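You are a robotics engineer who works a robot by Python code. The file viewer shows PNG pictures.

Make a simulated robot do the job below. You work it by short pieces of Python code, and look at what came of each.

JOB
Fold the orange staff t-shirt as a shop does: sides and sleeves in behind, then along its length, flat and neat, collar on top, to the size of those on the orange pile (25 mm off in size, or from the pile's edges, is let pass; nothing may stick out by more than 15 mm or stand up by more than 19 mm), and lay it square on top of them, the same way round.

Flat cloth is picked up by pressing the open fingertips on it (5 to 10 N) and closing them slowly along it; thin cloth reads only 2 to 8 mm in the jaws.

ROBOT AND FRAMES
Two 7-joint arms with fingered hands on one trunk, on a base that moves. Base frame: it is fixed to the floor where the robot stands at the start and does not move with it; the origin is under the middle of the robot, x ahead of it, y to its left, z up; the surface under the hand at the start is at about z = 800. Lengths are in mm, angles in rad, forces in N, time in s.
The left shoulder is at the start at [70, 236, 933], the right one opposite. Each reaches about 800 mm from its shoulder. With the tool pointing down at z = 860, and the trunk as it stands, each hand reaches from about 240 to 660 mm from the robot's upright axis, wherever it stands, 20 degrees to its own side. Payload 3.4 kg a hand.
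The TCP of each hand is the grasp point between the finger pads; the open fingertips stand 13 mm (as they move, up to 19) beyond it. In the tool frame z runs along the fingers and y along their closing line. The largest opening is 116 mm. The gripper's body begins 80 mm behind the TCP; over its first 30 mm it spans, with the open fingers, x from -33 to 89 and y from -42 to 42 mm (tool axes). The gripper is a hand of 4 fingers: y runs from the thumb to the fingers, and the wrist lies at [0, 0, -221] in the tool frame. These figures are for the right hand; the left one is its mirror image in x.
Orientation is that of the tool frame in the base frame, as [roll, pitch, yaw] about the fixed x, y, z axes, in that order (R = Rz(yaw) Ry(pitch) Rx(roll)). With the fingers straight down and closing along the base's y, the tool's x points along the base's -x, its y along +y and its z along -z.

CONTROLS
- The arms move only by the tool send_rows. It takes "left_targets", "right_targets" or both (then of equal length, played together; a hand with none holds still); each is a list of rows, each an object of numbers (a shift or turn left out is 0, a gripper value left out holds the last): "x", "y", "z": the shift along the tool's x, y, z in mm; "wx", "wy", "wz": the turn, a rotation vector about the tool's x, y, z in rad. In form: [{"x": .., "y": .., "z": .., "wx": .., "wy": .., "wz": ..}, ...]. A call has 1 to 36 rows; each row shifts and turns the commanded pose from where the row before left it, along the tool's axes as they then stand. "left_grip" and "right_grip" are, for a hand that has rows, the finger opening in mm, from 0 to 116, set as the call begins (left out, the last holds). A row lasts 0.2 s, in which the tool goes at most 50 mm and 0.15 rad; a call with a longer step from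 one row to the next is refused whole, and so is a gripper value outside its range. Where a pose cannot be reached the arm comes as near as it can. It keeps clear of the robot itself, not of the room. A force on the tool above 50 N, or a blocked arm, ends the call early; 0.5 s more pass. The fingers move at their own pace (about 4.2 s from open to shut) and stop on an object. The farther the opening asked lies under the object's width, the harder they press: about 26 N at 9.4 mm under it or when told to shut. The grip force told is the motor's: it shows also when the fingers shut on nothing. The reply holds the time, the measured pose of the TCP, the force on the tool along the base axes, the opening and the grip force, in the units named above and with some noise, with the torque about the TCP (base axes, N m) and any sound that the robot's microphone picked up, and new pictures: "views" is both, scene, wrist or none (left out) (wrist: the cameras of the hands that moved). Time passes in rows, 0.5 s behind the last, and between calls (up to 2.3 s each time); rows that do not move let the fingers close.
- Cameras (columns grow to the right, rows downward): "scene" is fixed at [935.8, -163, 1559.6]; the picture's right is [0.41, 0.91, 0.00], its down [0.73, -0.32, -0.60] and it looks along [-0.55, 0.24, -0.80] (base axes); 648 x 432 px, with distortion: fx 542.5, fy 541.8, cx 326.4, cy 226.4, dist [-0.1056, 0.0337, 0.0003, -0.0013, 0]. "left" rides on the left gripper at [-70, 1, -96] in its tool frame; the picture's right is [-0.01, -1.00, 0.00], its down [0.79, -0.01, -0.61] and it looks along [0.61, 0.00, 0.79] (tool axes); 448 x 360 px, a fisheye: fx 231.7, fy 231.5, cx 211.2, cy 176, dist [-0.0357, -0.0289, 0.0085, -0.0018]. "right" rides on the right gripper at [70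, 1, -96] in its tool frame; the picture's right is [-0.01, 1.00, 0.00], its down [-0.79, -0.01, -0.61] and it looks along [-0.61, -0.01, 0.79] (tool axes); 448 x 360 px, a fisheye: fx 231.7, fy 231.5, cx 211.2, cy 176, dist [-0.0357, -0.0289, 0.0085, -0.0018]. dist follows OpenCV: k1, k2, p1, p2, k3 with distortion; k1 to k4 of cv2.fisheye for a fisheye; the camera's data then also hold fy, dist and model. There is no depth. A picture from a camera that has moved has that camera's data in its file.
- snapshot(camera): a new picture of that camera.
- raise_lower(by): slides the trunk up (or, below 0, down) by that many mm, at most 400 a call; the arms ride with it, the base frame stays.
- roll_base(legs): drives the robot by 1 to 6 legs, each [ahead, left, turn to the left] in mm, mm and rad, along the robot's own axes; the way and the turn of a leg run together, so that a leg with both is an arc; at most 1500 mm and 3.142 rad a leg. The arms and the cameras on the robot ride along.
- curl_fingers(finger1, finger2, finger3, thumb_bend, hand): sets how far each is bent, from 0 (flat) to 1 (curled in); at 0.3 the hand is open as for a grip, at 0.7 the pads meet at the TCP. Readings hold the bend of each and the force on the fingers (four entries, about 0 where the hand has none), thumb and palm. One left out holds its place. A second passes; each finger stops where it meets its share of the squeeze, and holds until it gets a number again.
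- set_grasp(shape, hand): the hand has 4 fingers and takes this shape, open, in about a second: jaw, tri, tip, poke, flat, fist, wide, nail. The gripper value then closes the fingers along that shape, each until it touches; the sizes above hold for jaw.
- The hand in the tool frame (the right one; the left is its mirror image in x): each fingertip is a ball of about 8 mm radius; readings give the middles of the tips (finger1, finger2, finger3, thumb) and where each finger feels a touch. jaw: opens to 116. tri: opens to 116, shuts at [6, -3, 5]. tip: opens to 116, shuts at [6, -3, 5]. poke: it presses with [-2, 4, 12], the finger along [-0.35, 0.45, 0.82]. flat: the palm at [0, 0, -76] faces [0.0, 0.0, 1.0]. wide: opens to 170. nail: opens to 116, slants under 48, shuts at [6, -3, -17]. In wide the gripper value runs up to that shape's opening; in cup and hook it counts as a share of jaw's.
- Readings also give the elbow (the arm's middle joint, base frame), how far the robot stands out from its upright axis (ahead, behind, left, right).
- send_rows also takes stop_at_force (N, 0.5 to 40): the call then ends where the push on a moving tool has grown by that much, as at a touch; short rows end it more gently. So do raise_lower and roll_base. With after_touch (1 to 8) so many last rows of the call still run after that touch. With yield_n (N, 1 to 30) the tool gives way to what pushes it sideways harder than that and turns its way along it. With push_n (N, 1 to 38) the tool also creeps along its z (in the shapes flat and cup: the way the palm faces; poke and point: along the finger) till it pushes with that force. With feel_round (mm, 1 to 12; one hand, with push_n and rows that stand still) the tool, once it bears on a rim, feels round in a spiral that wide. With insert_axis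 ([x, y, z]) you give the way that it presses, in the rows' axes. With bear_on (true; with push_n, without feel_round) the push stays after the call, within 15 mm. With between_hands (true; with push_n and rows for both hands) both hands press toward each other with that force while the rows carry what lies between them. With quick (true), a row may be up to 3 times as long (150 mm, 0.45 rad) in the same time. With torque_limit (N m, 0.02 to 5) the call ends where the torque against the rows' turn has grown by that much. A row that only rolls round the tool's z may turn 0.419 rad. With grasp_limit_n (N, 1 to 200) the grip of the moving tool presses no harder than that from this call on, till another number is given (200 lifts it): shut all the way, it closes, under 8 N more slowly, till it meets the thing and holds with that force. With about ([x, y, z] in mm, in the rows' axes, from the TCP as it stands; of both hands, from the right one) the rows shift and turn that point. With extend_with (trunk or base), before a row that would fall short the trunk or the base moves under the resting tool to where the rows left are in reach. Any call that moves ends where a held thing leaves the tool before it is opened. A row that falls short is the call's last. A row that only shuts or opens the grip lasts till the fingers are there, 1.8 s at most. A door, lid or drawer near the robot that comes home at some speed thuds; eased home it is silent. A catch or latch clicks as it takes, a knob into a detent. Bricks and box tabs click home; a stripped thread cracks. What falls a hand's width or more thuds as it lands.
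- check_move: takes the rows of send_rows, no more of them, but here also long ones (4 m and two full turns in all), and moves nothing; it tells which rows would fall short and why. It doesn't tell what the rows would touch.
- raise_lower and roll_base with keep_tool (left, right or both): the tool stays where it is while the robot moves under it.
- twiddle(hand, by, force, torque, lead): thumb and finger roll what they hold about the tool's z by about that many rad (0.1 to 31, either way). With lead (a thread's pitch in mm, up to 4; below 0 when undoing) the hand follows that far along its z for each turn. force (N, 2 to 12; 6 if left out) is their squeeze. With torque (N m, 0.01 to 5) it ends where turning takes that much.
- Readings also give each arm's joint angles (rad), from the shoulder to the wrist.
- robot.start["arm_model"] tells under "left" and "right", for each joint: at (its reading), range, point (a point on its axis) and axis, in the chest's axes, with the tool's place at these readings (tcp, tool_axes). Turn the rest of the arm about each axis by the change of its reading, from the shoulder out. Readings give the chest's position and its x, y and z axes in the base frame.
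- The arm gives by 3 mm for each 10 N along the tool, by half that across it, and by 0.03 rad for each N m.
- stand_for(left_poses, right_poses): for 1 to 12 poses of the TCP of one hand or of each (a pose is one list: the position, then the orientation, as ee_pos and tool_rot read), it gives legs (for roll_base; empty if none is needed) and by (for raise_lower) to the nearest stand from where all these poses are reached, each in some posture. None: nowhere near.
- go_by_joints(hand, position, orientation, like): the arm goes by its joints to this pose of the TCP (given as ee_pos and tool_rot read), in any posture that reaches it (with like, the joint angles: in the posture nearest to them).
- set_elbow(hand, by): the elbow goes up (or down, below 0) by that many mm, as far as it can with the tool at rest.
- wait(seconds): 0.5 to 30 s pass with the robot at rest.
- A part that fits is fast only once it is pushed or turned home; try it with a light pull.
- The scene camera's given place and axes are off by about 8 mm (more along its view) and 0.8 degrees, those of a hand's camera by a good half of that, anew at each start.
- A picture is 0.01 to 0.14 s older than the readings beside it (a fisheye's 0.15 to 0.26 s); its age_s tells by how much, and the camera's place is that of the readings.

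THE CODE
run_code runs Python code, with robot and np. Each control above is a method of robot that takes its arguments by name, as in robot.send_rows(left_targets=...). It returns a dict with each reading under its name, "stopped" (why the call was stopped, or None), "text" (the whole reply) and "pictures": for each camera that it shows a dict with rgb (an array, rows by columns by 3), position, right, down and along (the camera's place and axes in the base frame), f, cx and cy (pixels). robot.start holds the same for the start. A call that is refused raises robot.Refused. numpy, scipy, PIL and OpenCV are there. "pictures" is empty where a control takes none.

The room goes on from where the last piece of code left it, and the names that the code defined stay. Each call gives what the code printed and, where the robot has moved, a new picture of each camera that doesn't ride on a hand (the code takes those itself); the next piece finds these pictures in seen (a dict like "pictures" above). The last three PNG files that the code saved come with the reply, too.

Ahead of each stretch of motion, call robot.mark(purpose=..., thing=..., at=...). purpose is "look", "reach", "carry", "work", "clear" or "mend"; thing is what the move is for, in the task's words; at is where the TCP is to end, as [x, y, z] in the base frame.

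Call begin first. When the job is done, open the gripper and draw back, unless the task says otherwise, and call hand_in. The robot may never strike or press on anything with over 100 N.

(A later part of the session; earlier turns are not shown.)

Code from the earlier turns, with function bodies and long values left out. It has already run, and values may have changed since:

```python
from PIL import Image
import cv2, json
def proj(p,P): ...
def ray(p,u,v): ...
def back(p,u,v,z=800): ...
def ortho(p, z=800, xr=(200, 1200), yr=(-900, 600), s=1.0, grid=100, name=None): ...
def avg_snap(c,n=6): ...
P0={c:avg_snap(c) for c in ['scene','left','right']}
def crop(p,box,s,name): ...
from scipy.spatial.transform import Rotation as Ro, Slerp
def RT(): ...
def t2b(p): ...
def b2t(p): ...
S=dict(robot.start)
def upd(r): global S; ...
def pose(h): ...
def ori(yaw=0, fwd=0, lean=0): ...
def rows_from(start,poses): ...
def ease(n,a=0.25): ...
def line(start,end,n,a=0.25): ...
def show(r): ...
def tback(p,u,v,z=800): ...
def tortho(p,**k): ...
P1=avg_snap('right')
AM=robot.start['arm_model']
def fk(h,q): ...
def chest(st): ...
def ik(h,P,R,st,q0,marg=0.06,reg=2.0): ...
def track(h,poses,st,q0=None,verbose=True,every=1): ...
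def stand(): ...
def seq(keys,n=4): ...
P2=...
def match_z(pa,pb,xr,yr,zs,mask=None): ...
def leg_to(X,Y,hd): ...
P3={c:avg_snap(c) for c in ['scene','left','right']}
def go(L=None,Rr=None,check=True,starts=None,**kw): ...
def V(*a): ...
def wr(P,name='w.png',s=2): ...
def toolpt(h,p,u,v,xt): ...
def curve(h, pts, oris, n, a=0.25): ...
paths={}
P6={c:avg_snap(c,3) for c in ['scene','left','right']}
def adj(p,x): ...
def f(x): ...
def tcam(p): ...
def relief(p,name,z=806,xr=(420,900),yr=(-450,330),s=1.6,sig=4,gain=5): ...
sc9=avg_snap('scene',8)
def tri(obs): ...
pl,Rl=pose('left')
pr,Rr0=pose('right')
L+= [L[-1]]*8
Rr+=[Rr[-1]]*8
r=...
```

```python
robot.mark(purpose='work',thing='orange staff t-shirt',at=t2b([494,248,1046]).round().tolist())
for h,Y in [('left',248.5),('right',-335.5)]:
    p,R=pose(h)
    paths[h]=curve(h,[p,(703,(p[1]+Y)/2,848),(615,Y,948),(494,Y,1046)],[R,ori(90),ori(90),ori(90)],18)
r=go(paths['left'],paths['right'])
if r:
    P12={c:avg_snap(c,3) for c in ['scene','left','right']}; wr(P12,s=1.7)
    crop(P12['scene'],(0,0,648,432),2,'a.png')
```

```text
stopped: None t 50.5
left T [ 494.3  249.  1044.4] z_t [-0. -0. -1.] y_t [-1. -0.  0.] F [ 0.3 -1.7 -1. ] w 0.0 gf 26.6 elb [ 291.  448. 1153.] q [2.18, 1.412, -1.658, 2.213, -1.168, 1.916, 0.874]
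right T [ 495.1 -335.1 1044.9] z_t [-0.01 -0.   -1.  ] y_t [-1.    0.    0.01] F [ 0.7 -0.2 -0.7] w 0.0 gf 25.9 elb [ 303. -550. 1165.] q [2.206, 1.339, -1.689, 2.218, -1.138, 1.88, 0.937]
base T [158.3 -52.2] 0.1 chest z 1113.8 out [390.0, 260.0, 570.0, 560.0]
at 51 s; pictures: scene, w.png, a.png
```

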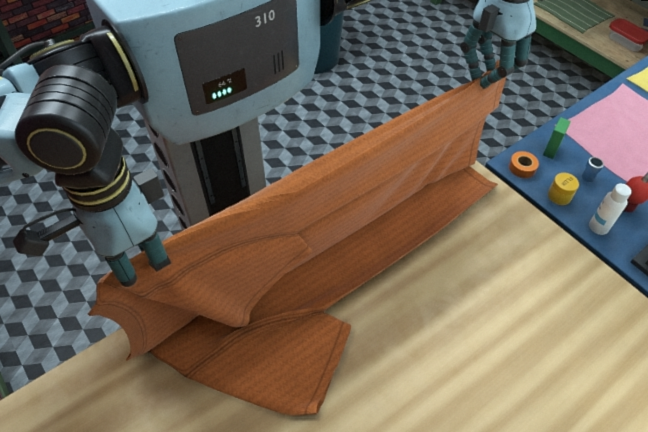

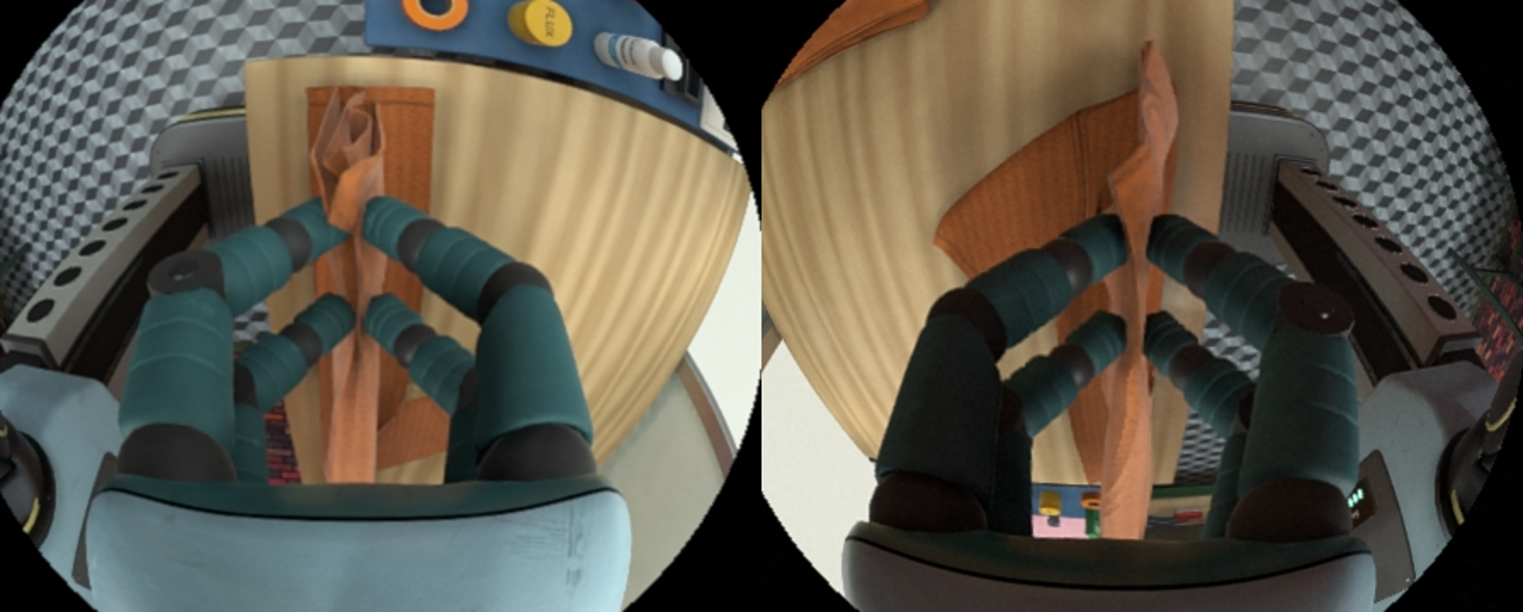

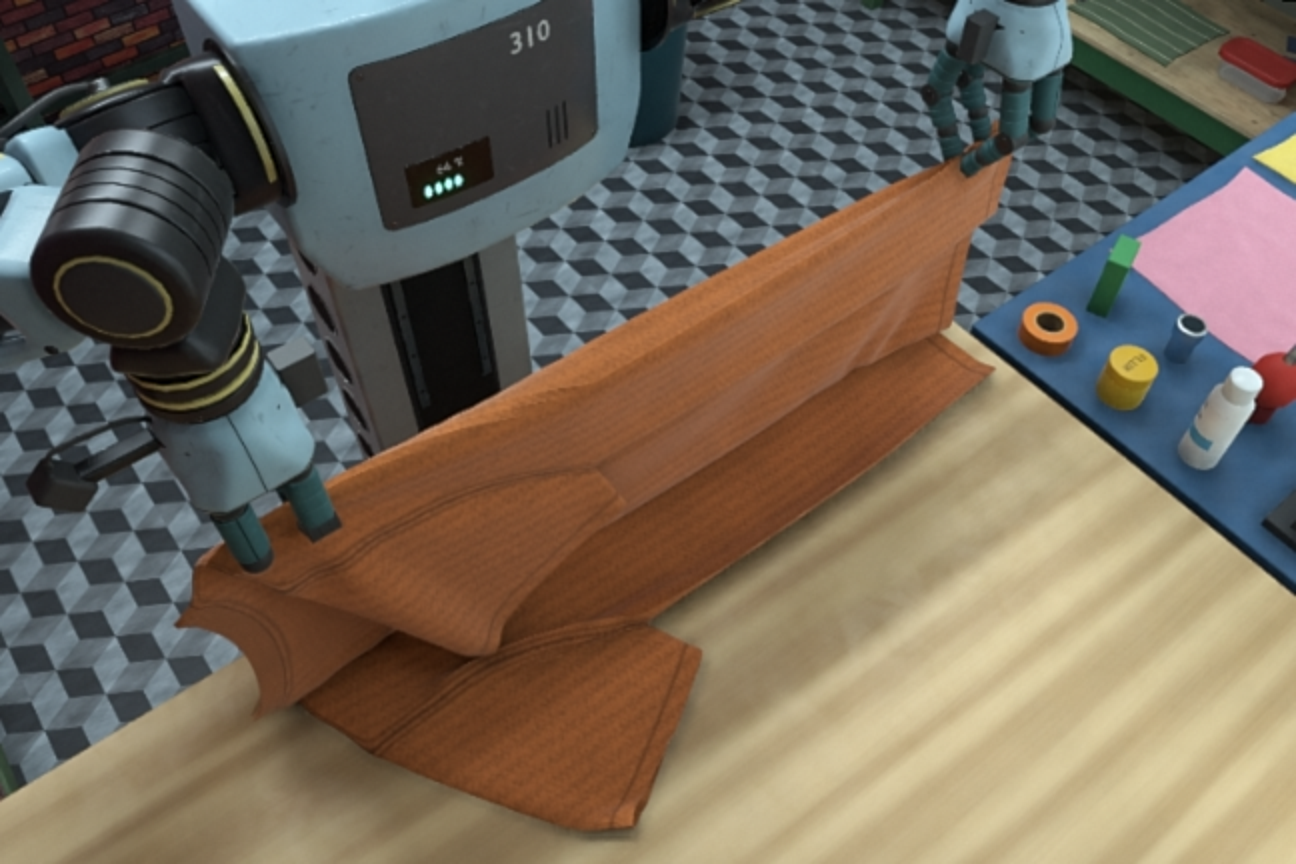

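```python
P12['scene']=avg_snap('scene',10)
crop(P12['scene'],(130,220,370,425),5,'a.png')
tortho(P12['scene'],z=806,xr=(380,800),yr=(-450,350),s=1.7,grid=50,name='b.png')
for z in [806,820,840,860]: print(z,tback(P12['scene'],490/2,655/2,z).round(), tback(P12['scene'],625/2,503/2,z+60).round())
im=avg_snap('right',8)['rgb'][80:330,140:290]; im=np.clip(255*(im/255.)**0.7,0,255).astype(np.uint8)
Image.fromarray(im).resize((600,1000),Image.BICUBIC).save('c.png')
```

```text
806 [ 518. -237.  806.] [501. -94. 866.]
820 [ 525. -239.  820.] [ 509. -100.  880.]
840 [ 534. -243.  840.] [ 520. -108.  900.]
860 [ 544. -246.  860.] [ 531. -115.  920.]
at 52 s; pictures: a.png, b.png, c.png
```

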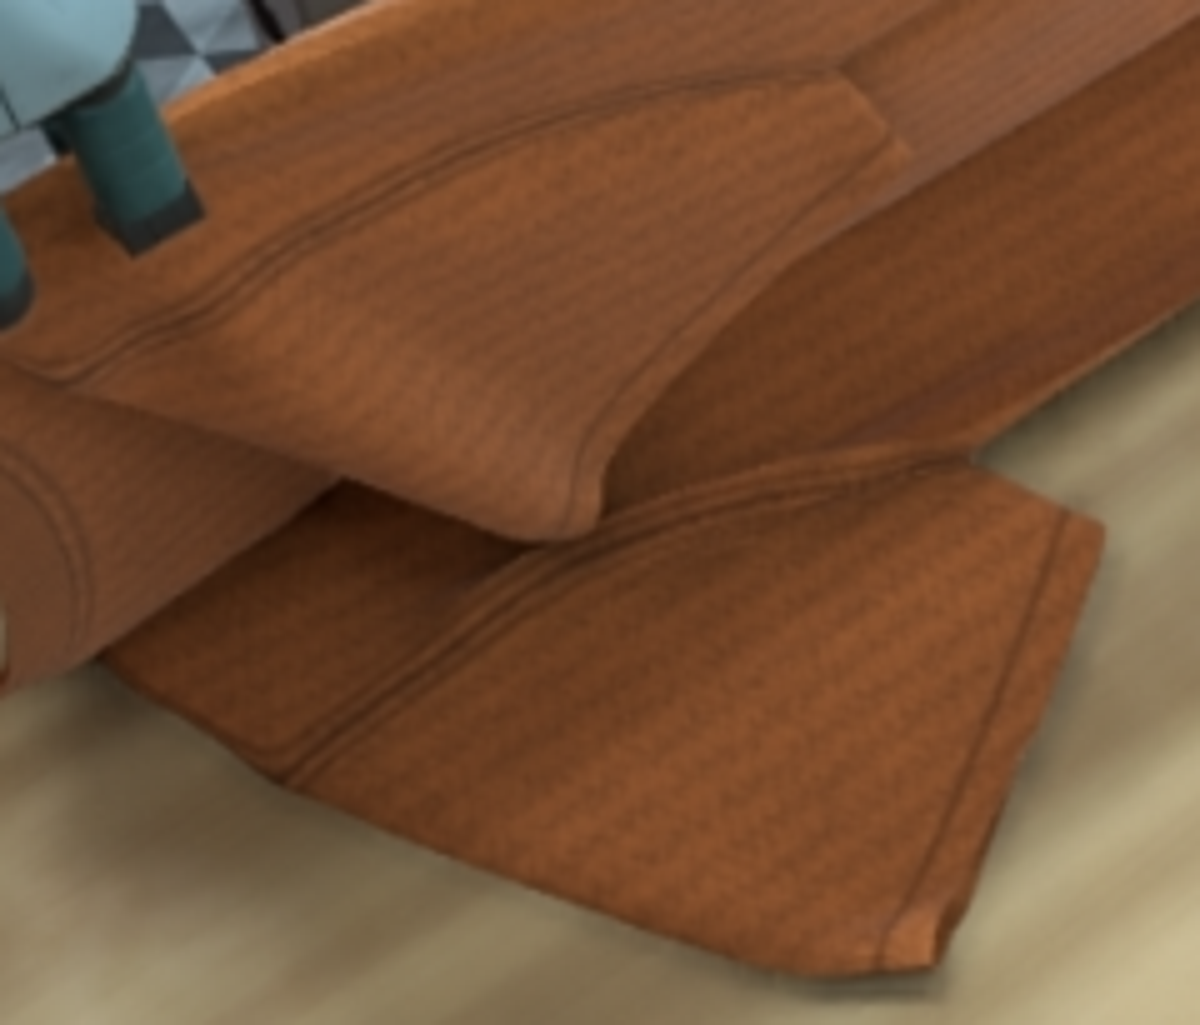

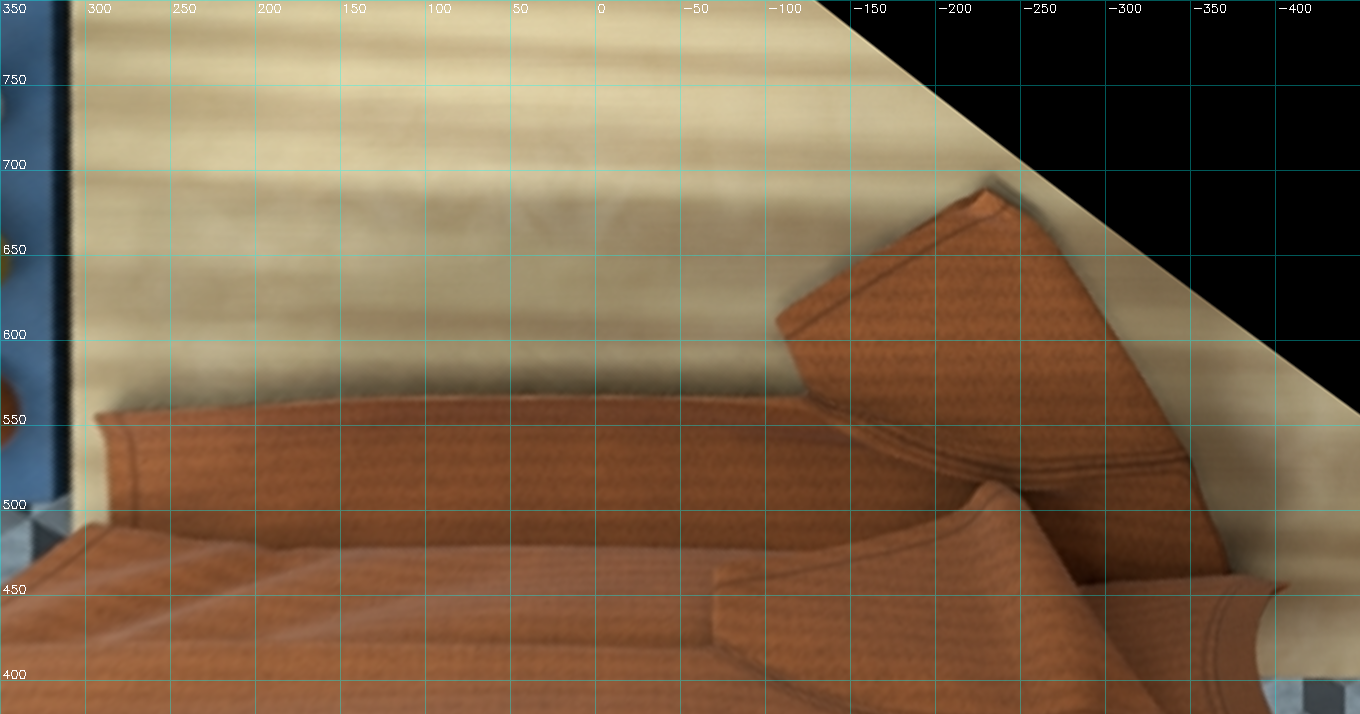

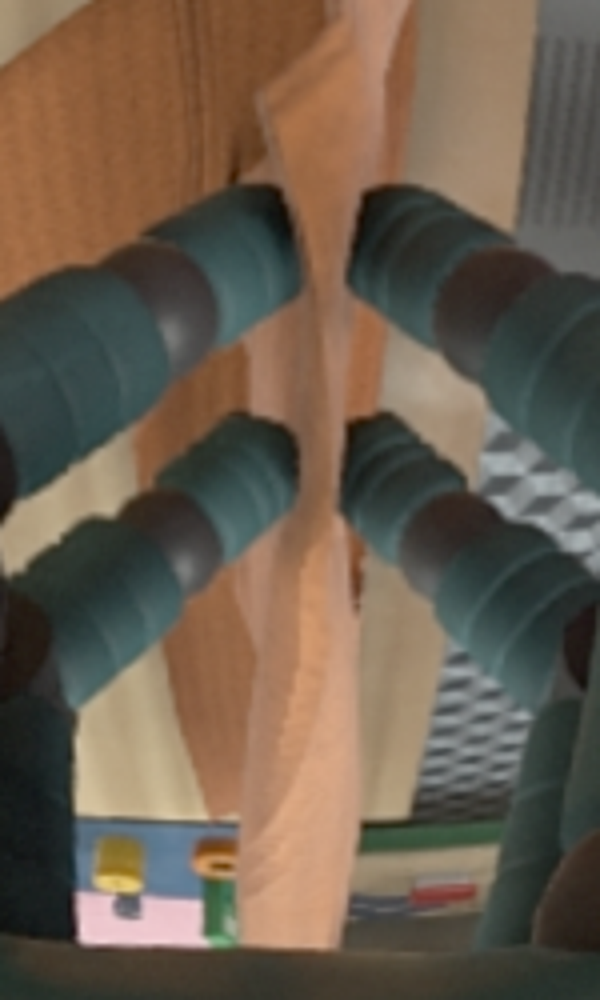

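```python
robot.mark(purpose='work',thing='orange staff t-shirt',at=t2b([482,249,1064]).round().tolist())
for h,Y in [('left',249),('right',-336)]:
    p,R=pose(h)
    paths[h]=line((p,R),(V(481,Y,1064),ori(90,2)),4)
r=go(paths['left'],paths['right'])
if r:
    P13={c:avg_snap(c,4) for c in ['scene','left','right']}; wr(P13,s=1.7)
    crop(P13['scene'],(60,40,540,425),3,'a.png')
```

```text
stopped: None t 53.7
left T [ 480.6  249.2 1063.3] z_t [ 0.03  0.   -1.  ] y_t [-1.    0.01 -0.03] F [-0.2 -0.8 -1.2] w 0.0 gf 26.0 elb [ 284.  449. 1153.] q [2.222, 1.435, -1.604, 2.246, -1.124, 1.958, 0.895]
right T [ 480.6 -336.4 1063.9] z_t [ 0.04 -0.   -1.  ] y_t [-1.   -0.   -0.04] F [ 0.4  0.5 -0.8] w 0.0 gf 25.7 elb [ 294. -553. 1164.] q [2.251, 1.374, -1.635, 2.258, -1.098, 1.918, 0.963]
base T [158.3 -52.2] 0.1 chest z 1113.8 out [370.0, 260.0, 570.0, 560.0]
at 54 s; pictures: scene, w.png, a.png
```

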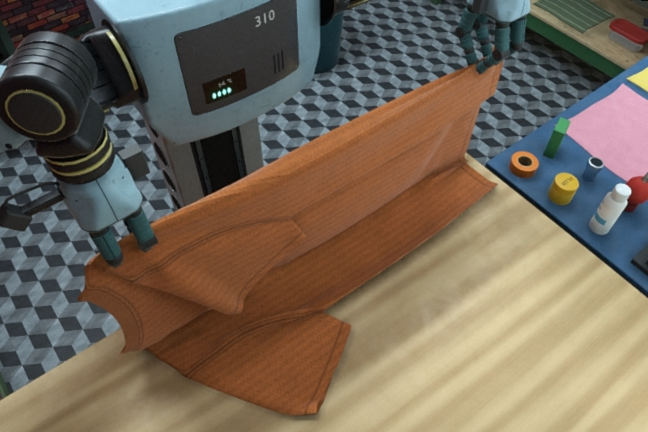

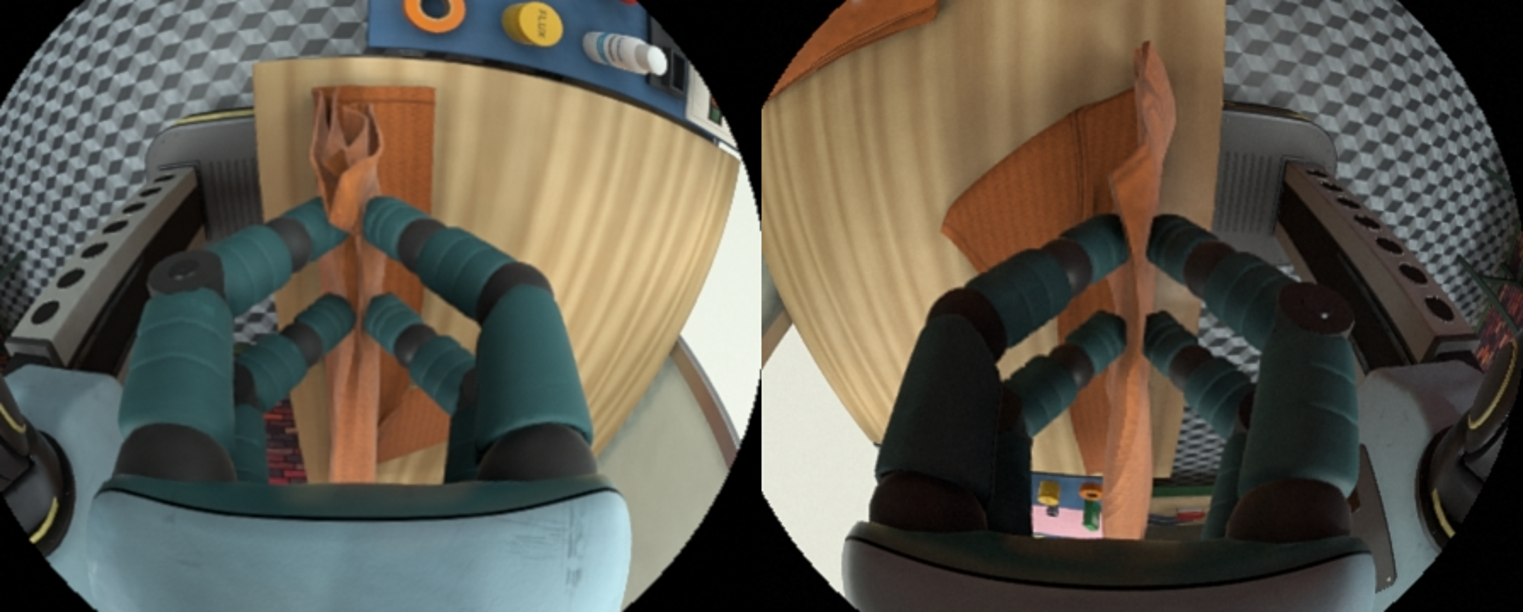

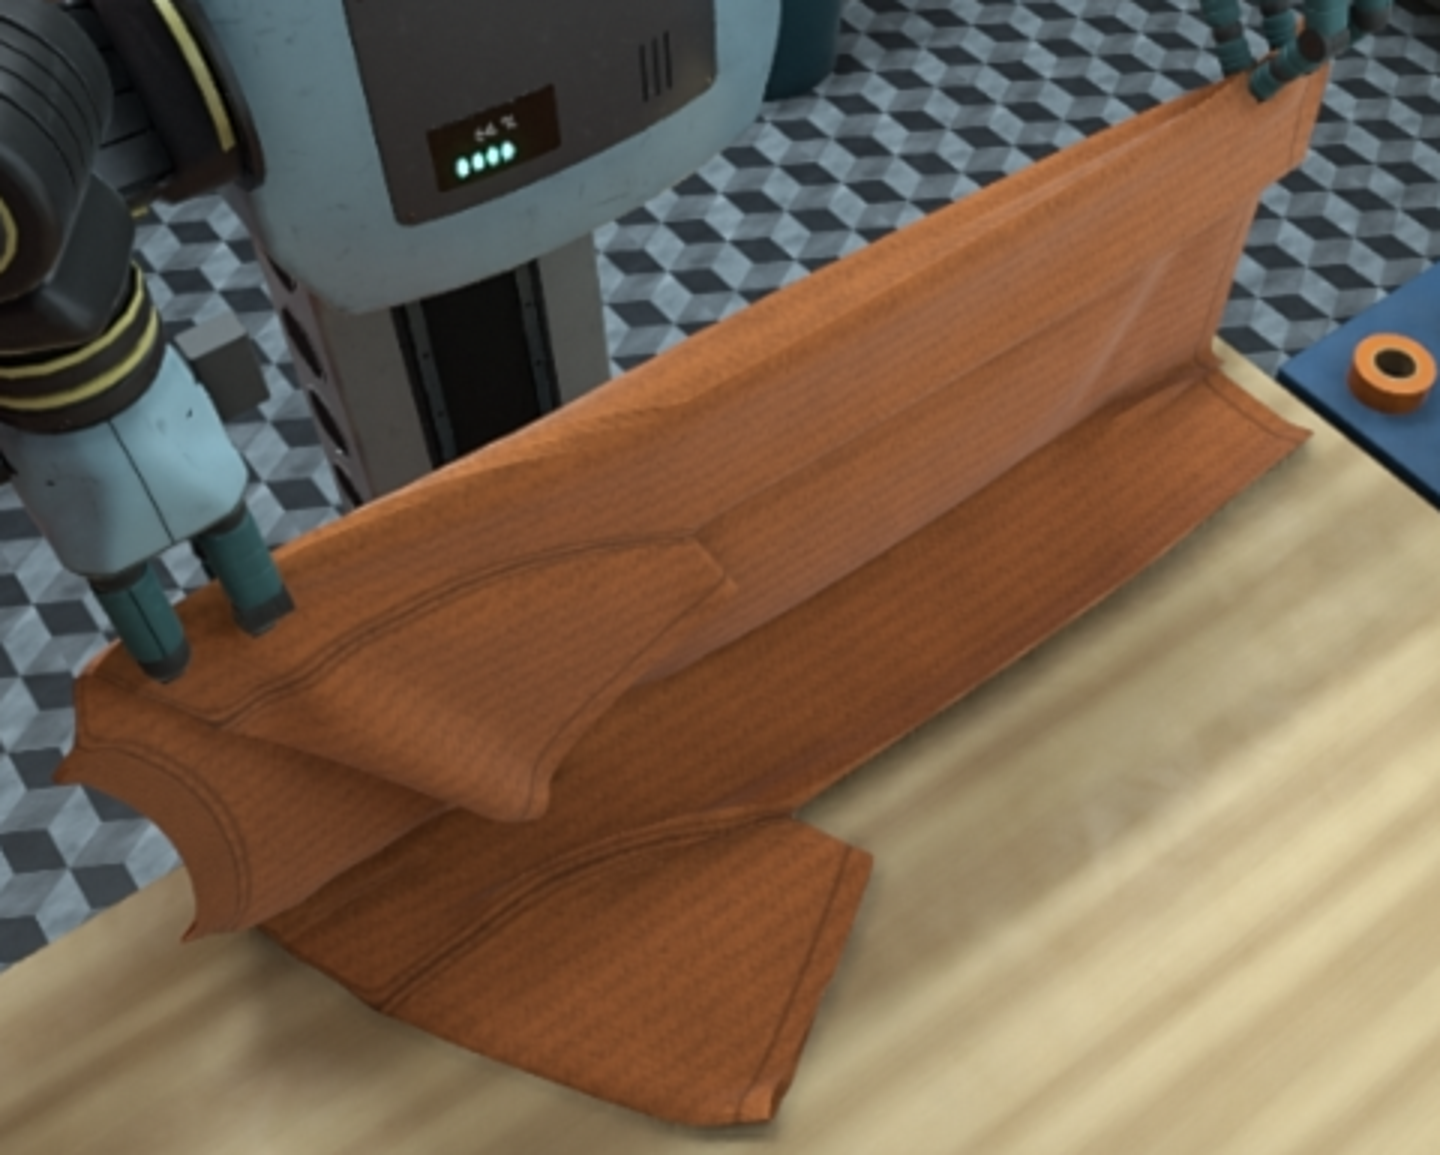

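```python
robot.mark(purpose='work',thing='orange staff t-shirt',at=t2b([723,249,823]).round().tolist())
for h,Y in [('left',248.5),('right',-336)]:
    p,R=pose(h)
    paths[h]=curve(h,[p,(598,Y,936),(684,Y,850),(723,Y,823)],[R,ori(90,-6),ori(90,-14),ori(90,-16)],22,a=0.2)
r=go(paths['left'],paths['right'])
if r:
    P14={c:avg_snap(c,4) for c in ['scene','left','right']}; wr(P14,s=1.7)
    tortho(P14['scene'],z=810,xr=(380,850),yr=(-500,380),s=1.5,grid=50,name='a.png')
```

```text
stopped: None t 58.9
left T [724.3 248.6 824.2] z_t [-0.27 -0.   -0.96] y_t [-0.96  0.    0.27] F [-0.8 -0.8  1.4] w 0.0 gf 26.4 elb [ 485.  286. 1103.] q [1.573, 0.483, -1.93, 0.73, -1.239, 1.602, 0.209]
right T [ 723.4 -335.   823.8] z_t [-0.27  0.   -0.96] y_t [-0.96 -0.    0.27] F [ 0.2 -0.4  0.4] w 0.0 gf 26.3 elb [ 486. -387. 1103.] q [1.571, 0.459, -1.916, 0.757, -1.243, 1.599, 0.257]
base T [158.3 -52.2] 0.1 chest z 1112.6 out [680.0, 260.0, 410.0, 400.0]
at 59 s; pictures: scene, w.png, a.png
```

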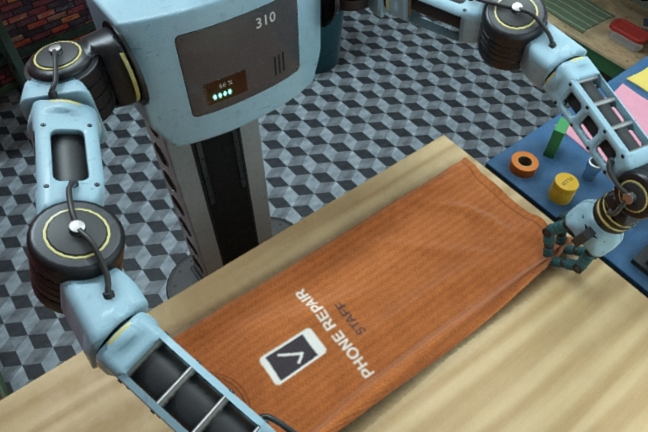

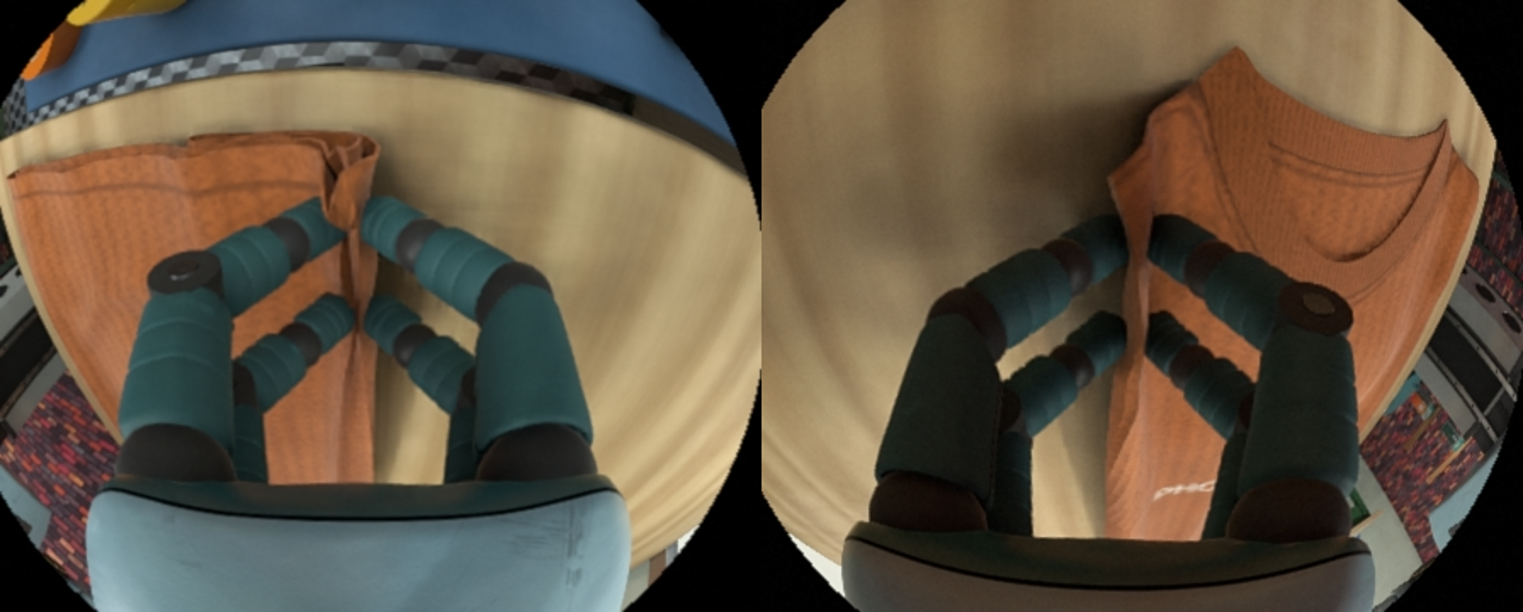

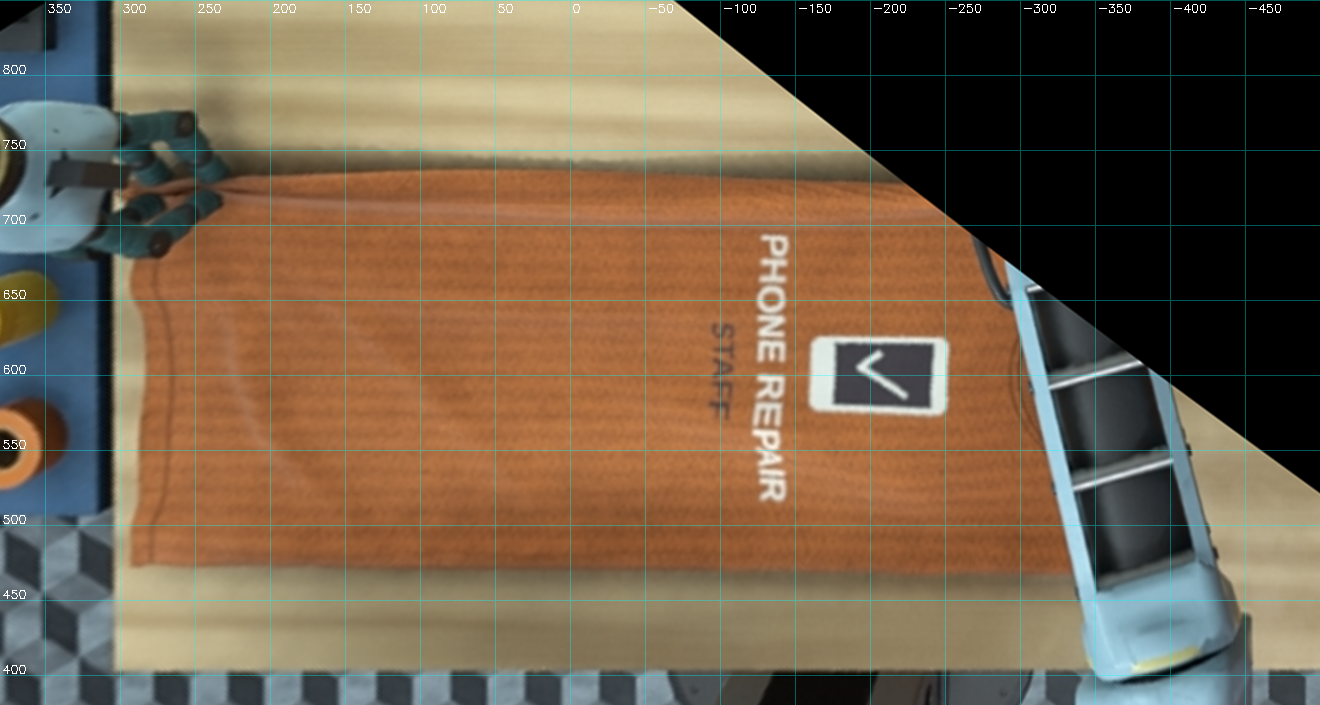

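```python
robot.mark(purpose='clear',thing='orange staff t-shirt',at=t2b([752,249,828]).round().tolist())
for h,Y in [('left',248.5),('right',-335)]:
    p,R=pose(h)
    paths[h]=line((p,R),(V(754,Y,828),ori(90,-7)),10,a=0.2)
r=go(paths['left'],paths['right'],left_grip=50,right_grip=50)
if r:
    P15={c:avg_snap(c,4) for c in ['scene','left','right']}; wr(P15,s=1.7)
    tortho(P15['scene'],z=810,xr=(380,850),yr=(-500,380),s=1.5,grid=50,name='a.png')
```

```text
stopped: None t 61.6
left T [754.4 249.5 828. ] z_t [-0.13 -0.   -0.99] y_t [-0.99  0.    0.13] F [-0.6 -0.4  0. ] w 50.8 gf 0.1 elb [ 483.  293. 1109.] q [1.595, 0.515, -1.918, 0.78, -1.281, 1.471, 0.23]
right T [ 754.4 -335.1  827.5] z_t [-0.12  0.   -0.99] y_t [-0.99  0.    0.12] F [-0.  -0.6  0. ] w 50.2 gf 0.0 elb [ 484. -393. 1109.] q [1.592, 0.482, -1.908, 0.799, -1.29, 1.468, 0.283]
base T [158.3 -52.2] 0.1 chest z 1112.5 out [670.0, 260.0, 410.0, 400.0]
at 62 s; pictures: scene, w.png, a.png
```

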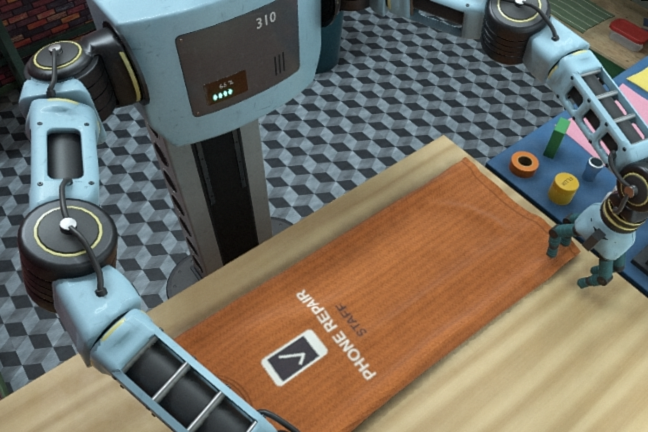

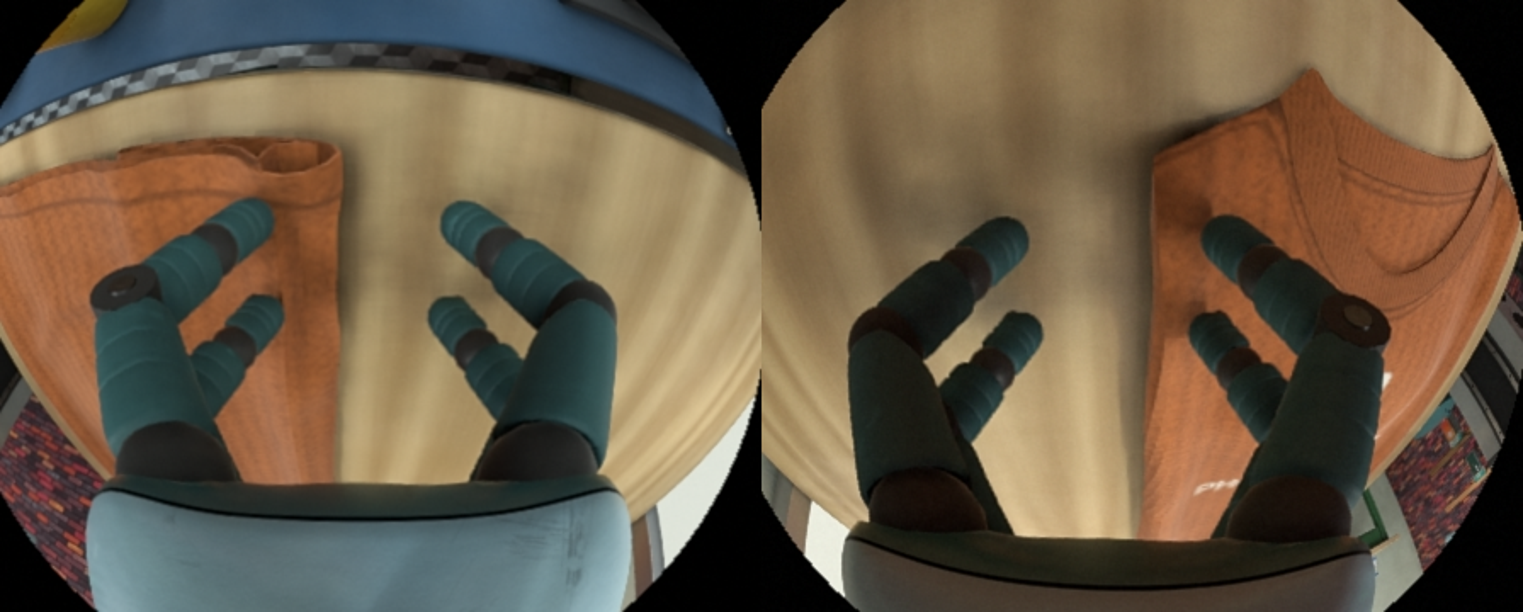

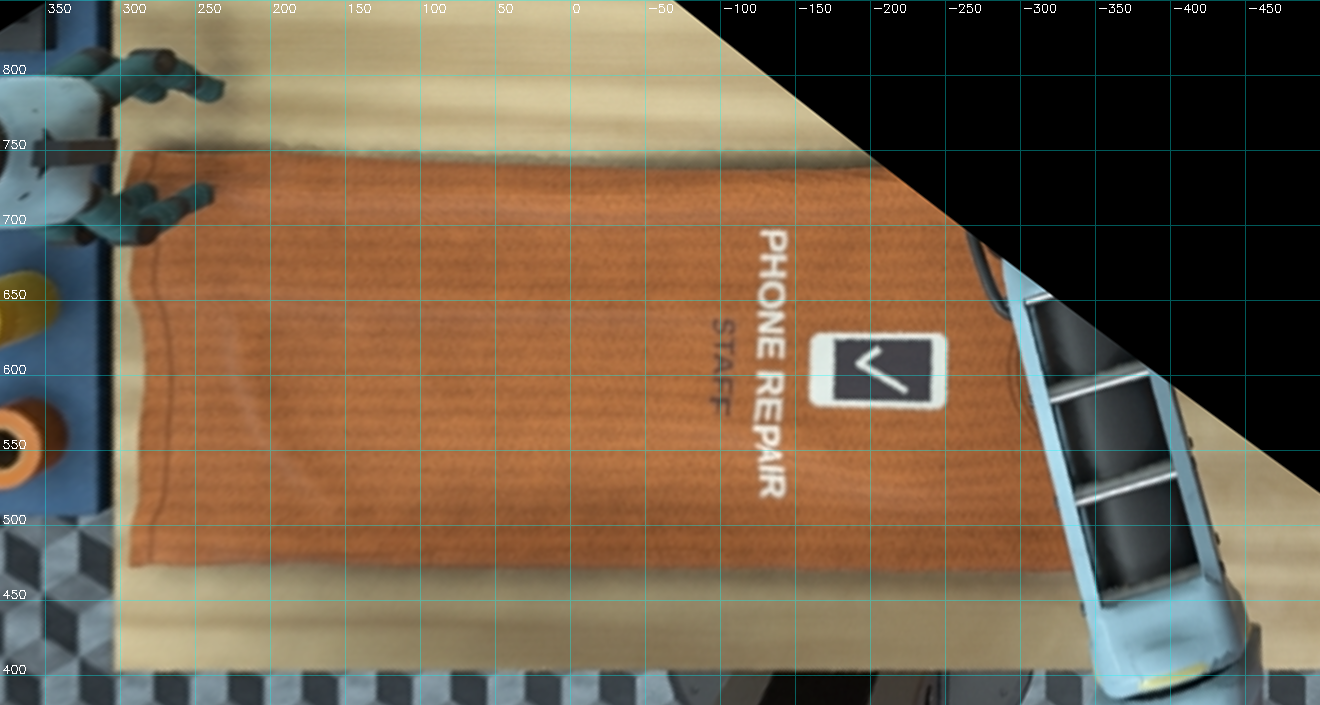

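```python
# fast FK + swivel sampling
def rod(a,t):
    K=np.array([[0,-a[2],a[1]],[a[2],0,-a[0]],[-a[1],a[0],0]]); return np.eye(3)+np.sin(t)*K+(1-np.cos(t))*K@K
MD={h:dict(ax=[np.array(a)/np.linalg.norm(a) for a in AM[h]['axis']],pt=[np.array(p) for p in AM[h]['point']],at=np.array(AM[h]['at']),tcp=np.array(AM[h]['tcp']),Rt=np.array(AM[h]['tool_axes']).T,rg=np.array(AM[h]['range'])) for h in ['left','right']}
def fkj(h,q):
    m=MD[h]; R=np.eye(3); t=np.zeros(3); pts=[]; axs=[]
    for i in range(7):
        pts.append(R@m['pt'][i]+t); axs.append(R@m['ax'][i])
        Ri=rod(m['ax'][i],q[i]-m['at'][i]); t=t+R@(m['pt'][i]-Ri@m['pt'][i]); R=R@Ri
    p=R@m['tcp']+t; pts=np.array(pts); axs=np.array(axs)
    return p,R@m['Rt'],pts,np.vstack([np.cross(axs,p-pts).T,300*axs.T])
def ikf(h,P,R,st,q,marg=0.03,it=40):
    c,Rz=chest(st); Pc=Rz.T@(np.asarray(P,float)-c); Rc=Rz.T@R; rg=MD[h]['rg']; lo=rg[:,0]+marg; hi=rg[:,1]-marg; q=np.clip(q,lo,hi)
    for _ in range(it):
        p,Q,pts,J=fkj(h,q); e=np.r_[Pc-p,300*Ro.from_matrix(Rc@Q.T).as_rotvec()]
        if np.linalg.norm(e)<0.3: break
        free=np.ones(7,bool)
        for k in range(3):
            Jf=J*free; dq=Jf.T@np.linalg.solve(Jf@Jf.T+100*np.eye(6),e)
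            bad=((q<=lo+1e-6)&(dq<0))|((q>=hi-1e-6)&(dq>0))
            if not bad.any(): break
            free&=~bad
        q=np.clip(q+dq*min(1,0.3/np.abs(dq).max()),lo,hi)
    p,Q,pts,J=fkj(h,q); e=np.r_[Pc-p,300*Ro.from_matrix(Rc@Q.T).as_rotvec()]
    return q,np.linalg.norm(e),pts@Rz.T+c
def laypath(h,t0,t1,yawR=270,n=8):
    Y0,Y1=(-518,-524) if h=='left' else (-688,-694); yaw=90 if h=='left' else yawR
    return [(V(1000+(662-1000)*s,Y0+(Y1-Y0)*s,1190+(862-1190)*s),ori(yaw,t0+(t1-t0)*s)) for s in np.linspace(0,1,n)]
rng=np.random.default_rng(0)
def sols(h,P,R,st,n=30):
    out=[]; rg=MD[h]['rg']
    for k in range(n):
        q,e,pts=ikf(h,P,R,st,rng.uniform(rg[:,0],rg[:,1]))
        if e<1: out.append((q,pts[3]))
    return out
for st in [(300,-380,-10,1300),(300,-340,-15,1400),(340,-300,-20,1300)]:
    print('STAND',st)
    for h in ['left','right']:
        pp=laypath(h,55,20)
        for P,R in [pp[0],pp[-1]]:
            so=sols(h,P,R,st,40); so.sort(key=lambda a:-a[1][1])
            print(h,P,len(so))
            for q,e in (so[:2]+so[len(so)//2:len(so)//2+1]+so[-1:] if h=='right' else so[:1]): print('    ',q.round(2),e.round())
```

```text
STAND (300, -380, -10, 1300)
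code30:24: RuntimeWarning: divide by zero encountered in scalar divide
  q=np.clip(q+dq*min(1,0.3/np.abs(dq).max()),lo,hi)
left [1000. -518. 1190.] 11
     [ 1.5  -0.06 -1.38  0.94 -2.63  1.31  1.23] [ 672. -252. 1287.]
left [ 662. -524.  862.] 25
     [ 0.66 -0.01 -1.44  1.49 -2.83  1.6   1.59] [ 577. -220. 1088.]
right [1000. -688. 1190.] 17
     [ 0.95 -0.33  0.34  1.32 -0.19 -1.26 -0.39] [ 571. -586. 1171.]
     [ 0.94 -0.3   0.3   1.32 -0.16 -1.27 -0.36] [ 570. -594. 1168.]
     [ 1.14  0.49 -0.8   1.32  0.66 -1.07  0.42] [ 545. -775. 1214.]
     [ 1.64  0.65 -1.63  1.32  1.04 -0.76  0.75] [ 538. -807. 1316.]
right [ 662. -694.  862.] 16
     [-0.18 -0.37  0.28  2.05 -0.11 -1.46 -0.58] [ 330. -532. 1042.]
     [-0.19 -0.34  0.26  2.05 -0.09 -1.47 -0.55] [ 325. -540. 1039.]
     [ 1.67  0.94 -2.53  2.05  0.63 -0.68  1.47] [ 469. -864. 1294.]
     [ 1.01  1.16 -1.75  2.05  0.66 -0.89  1.07] [ 401. -881. 1224.]
STAND (300, -340, -15, 1400)
left [1000. -518. 1190.] 15
     [ 1.33 -0.09 -1.44  0.81 -2.78  1.21  1.37] [ 672. -251. 1341.]
left [ 662. -524.  862.] 15
     [ 0.64 -0.17 -1.55  0.98 -2.83  1.26  1.68] [ 566. -244. 1188.]
right [1000. -688. 1190.] 16
     [ 0.88 -0.29  0.35  1.07 -0.06 -0.99 -0.48] [ 542. -579. 1252.]
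     [ 0.87 -0.27  0.31  1.08 -0.04 -0.99 -0.46] [ 540. -583. 1250.]
     [ 1.86  0.28 -2.52  1.07 -1.85  0.16 -2.01] [ 548. -713. 1455.]
     [ 1.44  0.5  -1.63  1.07  1.   -0.54  0.65] [ 525. -755. 1367.]
right [ 662. -694.  862.] 17
     [-0.04 -0.31  0.39  1.6  -0.05 -1.17 -0.71] [ 344. -521. 1136.]
     [-0.07 -0.24  0.32  1.6  -0.   -1.17 -0.64] [ 334. -535. 1131.]
     [ 1.36  0.7  -2.47  1.6  -2.62  0.44 -1.61] [ 471. -799. 1332.]
     [ 0.98  0.89 -1.91  1.6   0.64 -0.6   1.03] [ 409. -817. 1285.]
STAND (340, -300, -20, 1300)
left [1000. -518. 1190.] 12
     [ 1.72 -0.01 -1.75  1.04  0.83 -1.37 -1.61] [ 734. -226. 1335.]
left [ 662. -524.  862.] 23
     [ 0.48 -0.18 -1.24  1.34  0.05 -1.66 -1.57] [ 586. -219. 1070.]
right [1000. -688. 1190.] 17
     [ 1.   -0.29  0.29  1.19 -0.02 -1.26 -0.46] [ 576. -564. 1181.]
     [ 1.   -0.27  0.26  1.19 -0.01 -1.26 -0.45] [ 575. -567. 1180.]
     [ 2.02  0.41 -2.33  1.19  1.76 -0.33  0.51] [ 525. -714. 1395.]
     [ 1.58  0.56 -1.54  1.19  1.21 -0.7   0.44] [ 519. -745. 1305.]
right [ 662. -694.  862.] 18
     [-0.02 -0.37  0.41  1.93 -0.08 -1.52 -0.84] [ 380. -472. 1041.]
     [-0.03 -0.35  0.39  1.93 -0.06 -1.52 -0.81] [ 376. -476. 1039.]
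     [-0.14  0.36 -0.06  1.93 -2.73  1.41  2.97] [ 289. -633. 1042.]
     [ 1.05  1.16 -1.74  1.93 -2.31  0.78 -2.41] [ 354. -812. 1229.]
at 62 s; pictures: none, as the robot has not moved
```

```python
def wall_im(p,Y,xr=(430,760),zr=(830,1050)):
    xs=np.arange(xr[0],xr[1],1.);zs=np.arange(zr[1],zr[0],-1.);X,Zz=np.meshgrid(xs,zs)
    u,v=proj(tcam(p),np.stack([X,np.full_like(X,Y),Zz],-1)); return cv2.remap(p['rgb'],u.astype(np.float32),v.astype(np.float32),cv2.INTER_LINEAR)
res=[]
for Y in range(-815,-768,5):
    row=[Y]
    for pa,pb,xr,zr in [(P2,P3['right'],(660,800),(860,960)),(P2,P1,(400,560),(820,940))]:
        a=wall_im(pa,Y,xr,zr).astype(np.float32)[...,0]; b=wall_im(pb,Y,xr,zr).astype(np.float32)[...,0]
        a=cv2.GaussianBlur(a,(0,0),2);b=cv2.GaussianBlur(b,(0,0),2); m=20
        cc=cv2.matchTemplate(b,a[m:-m,m:-m],cv2.TM_CCOEFF_NORMED); _,mx,_,loc=cv2.minMaxLoc(cc); row+=[round(mx,2),loc[0]-m,loc[1]-m]
    print(row)
st=stand(); print(st)
qR=np.array(S['right_joint angles'])
qa,e,_=ikf('right',V(700,-335,960),ori(90),st,qR); print('lifted',qa.round(2),e)
for tg in [(521,-49,900),(521,-120,930)]:
  for seed in [[1.9,1.0,-2.1,1.7,1.7,-1.3,2.07],[1.3,0.9,-1.3,1.7,1.3,-1.7,2.0]]:
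    qb,e,pts=ikf('right',V(*tg),ori(180),st,np.array(seed)); print(tg,qb.round(2),round(e,1),pts[3].round())
    c,Rz=chest(st); print('   joint-linear TCP',[ (Rz@fkj('right',qa+(qb-qa)*s)[0]+c).round().tolist() for s in np.linspace(0,1,7)])
```

```text
[-815, 0.71, -20, -12, 0.51, 8, -2]
[-810, 0.62, -20, -10, 0.58, 7, -1]
[-805, 0.55, -20, -9, 0.64, 6, 0]
[-800, 0.52, -20, -20, 0.69, 6, 2]
[-795, 0.51, -20, -20, 0.73, 6, 3]
[-790, 0.51, -20, -20, 0.78, 6, 4]
[-785, 0.51, -20, -20, 0.82, 5, 5]
[-780, 0.52, -20, -20, 0.84, 4, 7]
[-775, 0.53, -20, -20, 0.86, 3, 8]
[-770, 0.5, -20, -20, 0.87, 2, 9]
(np.float64(158.25734008631798), np.float64(-52.21785431060431), np.float64(0.14991662654818244), 1112.5)
lifted [ 1.93  0.83 -1.89  1.42 -1.33  1.56  0.56] 0.011368022462373414
(521, -49, 900) [ 2.27  0.14 -2.16  1.94  2.17 -0.98  2.97] 0.0 [ 453. -302. 1276.]
   joint-linear TCP [[700.0, -335.0, 960.0], [682.0, -136.0, 1006.0], [664.0, -2.0, 1089.0], [682.0, 63.0, 1131.0], [699.0, 74.0, 1081.0], [651.0, 34.0, 973.0], [521.0, -49.0, 900.0]]
(521, -49, 900) [ 1.08  0.26 -1.11  1.89  1.21 -1.98  2.97] 24.9 [ 478. -332.  997.]
   joint-linear TCP [[700.0, -335.0, 960.0], [719.0, -117.0, 989.0], [734.0, 8.0, 1083.0], [777.0, 29.0, 1122.0], [786.0, 12.0, 1047.0], [693.0, -6.0, 933.0], [537.0, -52.0, 893.0]]
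(521, -120, 930) [ 2.17  0.51 -2.02  2.11  1.98 -1.22  2.97] 0.0 [ 446. -400. 1245.]
   joint-linear TCP [[700.0, -335.0, 960.0], [691.0, -150.0, 1009.0], [686.0, -35.0, 1102.0], [713.0, 4.0, 1151.0], [731.0, -5.0, 1103.0], [670.0, -47.0, 995.0], [521.0, -120.0, 930.0]]
(521, -120, 930) [ 1.17  0.52 -1.06  2.08  1.41 -1.98  2.97] 18.2 [ 468. -402. 1028.]
   joint-linear TCP [[700.0, -335.0, 960.0], [714.0, -124.0, 1002.0], [730.0, -17.0, 1111.0], [775.0, -15.0, 1154.0], [782.0, -43.0, 1078.0], [687.0, -68.0, 966.0], [532.0, -125.0, 926.0]]
at 62 s; pictures: none, as the robot has not moved
```

```python
def shoulder(h,st):
    c,Rz=chest(st); return c+Rz@np.array([68,236 if h=='left' else -236,0])
def armgeo(h,P,R,st):
    s=shoulder(h,st); w=np.asarray(P)-221*R[:,2]; d=np.linalg.norm(w-s)
    if d>579: return d,-999
    a=(275**2-305**2+d*d)/(2*d); r=np.sqrt(max(275**2-a*a,0)); n=(w-s)/d
    return d,(s+a*n)[1]-r*np.sqrt(1-n[1]**2)
def lay(h,t0,t1,lean,yawR=270,n=7,Xtop=995):
    Y0,Y1=(-520,-526) if h=='left' else (-686,-692); yaw=90 if h=='left' else yawR
    return [(V(Xtop+(660-Xtop)*s,Y0+(Y1-Y0)*s,1190+(862-1190)*s),ori(yaw,t0+(t1-t0)*s,-lean)) for s in np.linspace(0,1,n)]
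out=[]
for t0 in [45,60,75]:
 for lean in [0,6]:
  PL=lay('left',t0,15,lean);PR=lay('right',t0,15,lean); best=None
  for X in range(280,351,10):
   for Y in range(-400,-199,20):
    for hd in range(-40,1,5):
     for cz in [1300,1350,1400,1425]:
      st=(X,Y,hd,cz)
      if max(np.linalg.norm(P-221*R[:,2]-shoulder('left',st)) for P,R in (PL[0],PL[-1]))>560: continue
      g=[armgeo('right',P,R,st) for P,R in PR]
      if max(a for a,b in g)>562: continue
      w=min(b for a,b in g)
      if best is None or w>best[0]: best=(round(w),st)
  print(t0,lean,best)
```

```text
45 0 (-759, (340, -260, -25, 1350))
45 6 (-729, (350, -240, -25, 1400))
60 0 (-717, (350, -220, -30, 1350))
60 6 (-696, (350, -200, -30, 1350))
75 0 (-705, (340, -200, -30, 1300))
75 6 (-695, (340, -200, -30, 1350))
at 62 s; pictures: none, as the robot has not moved
```

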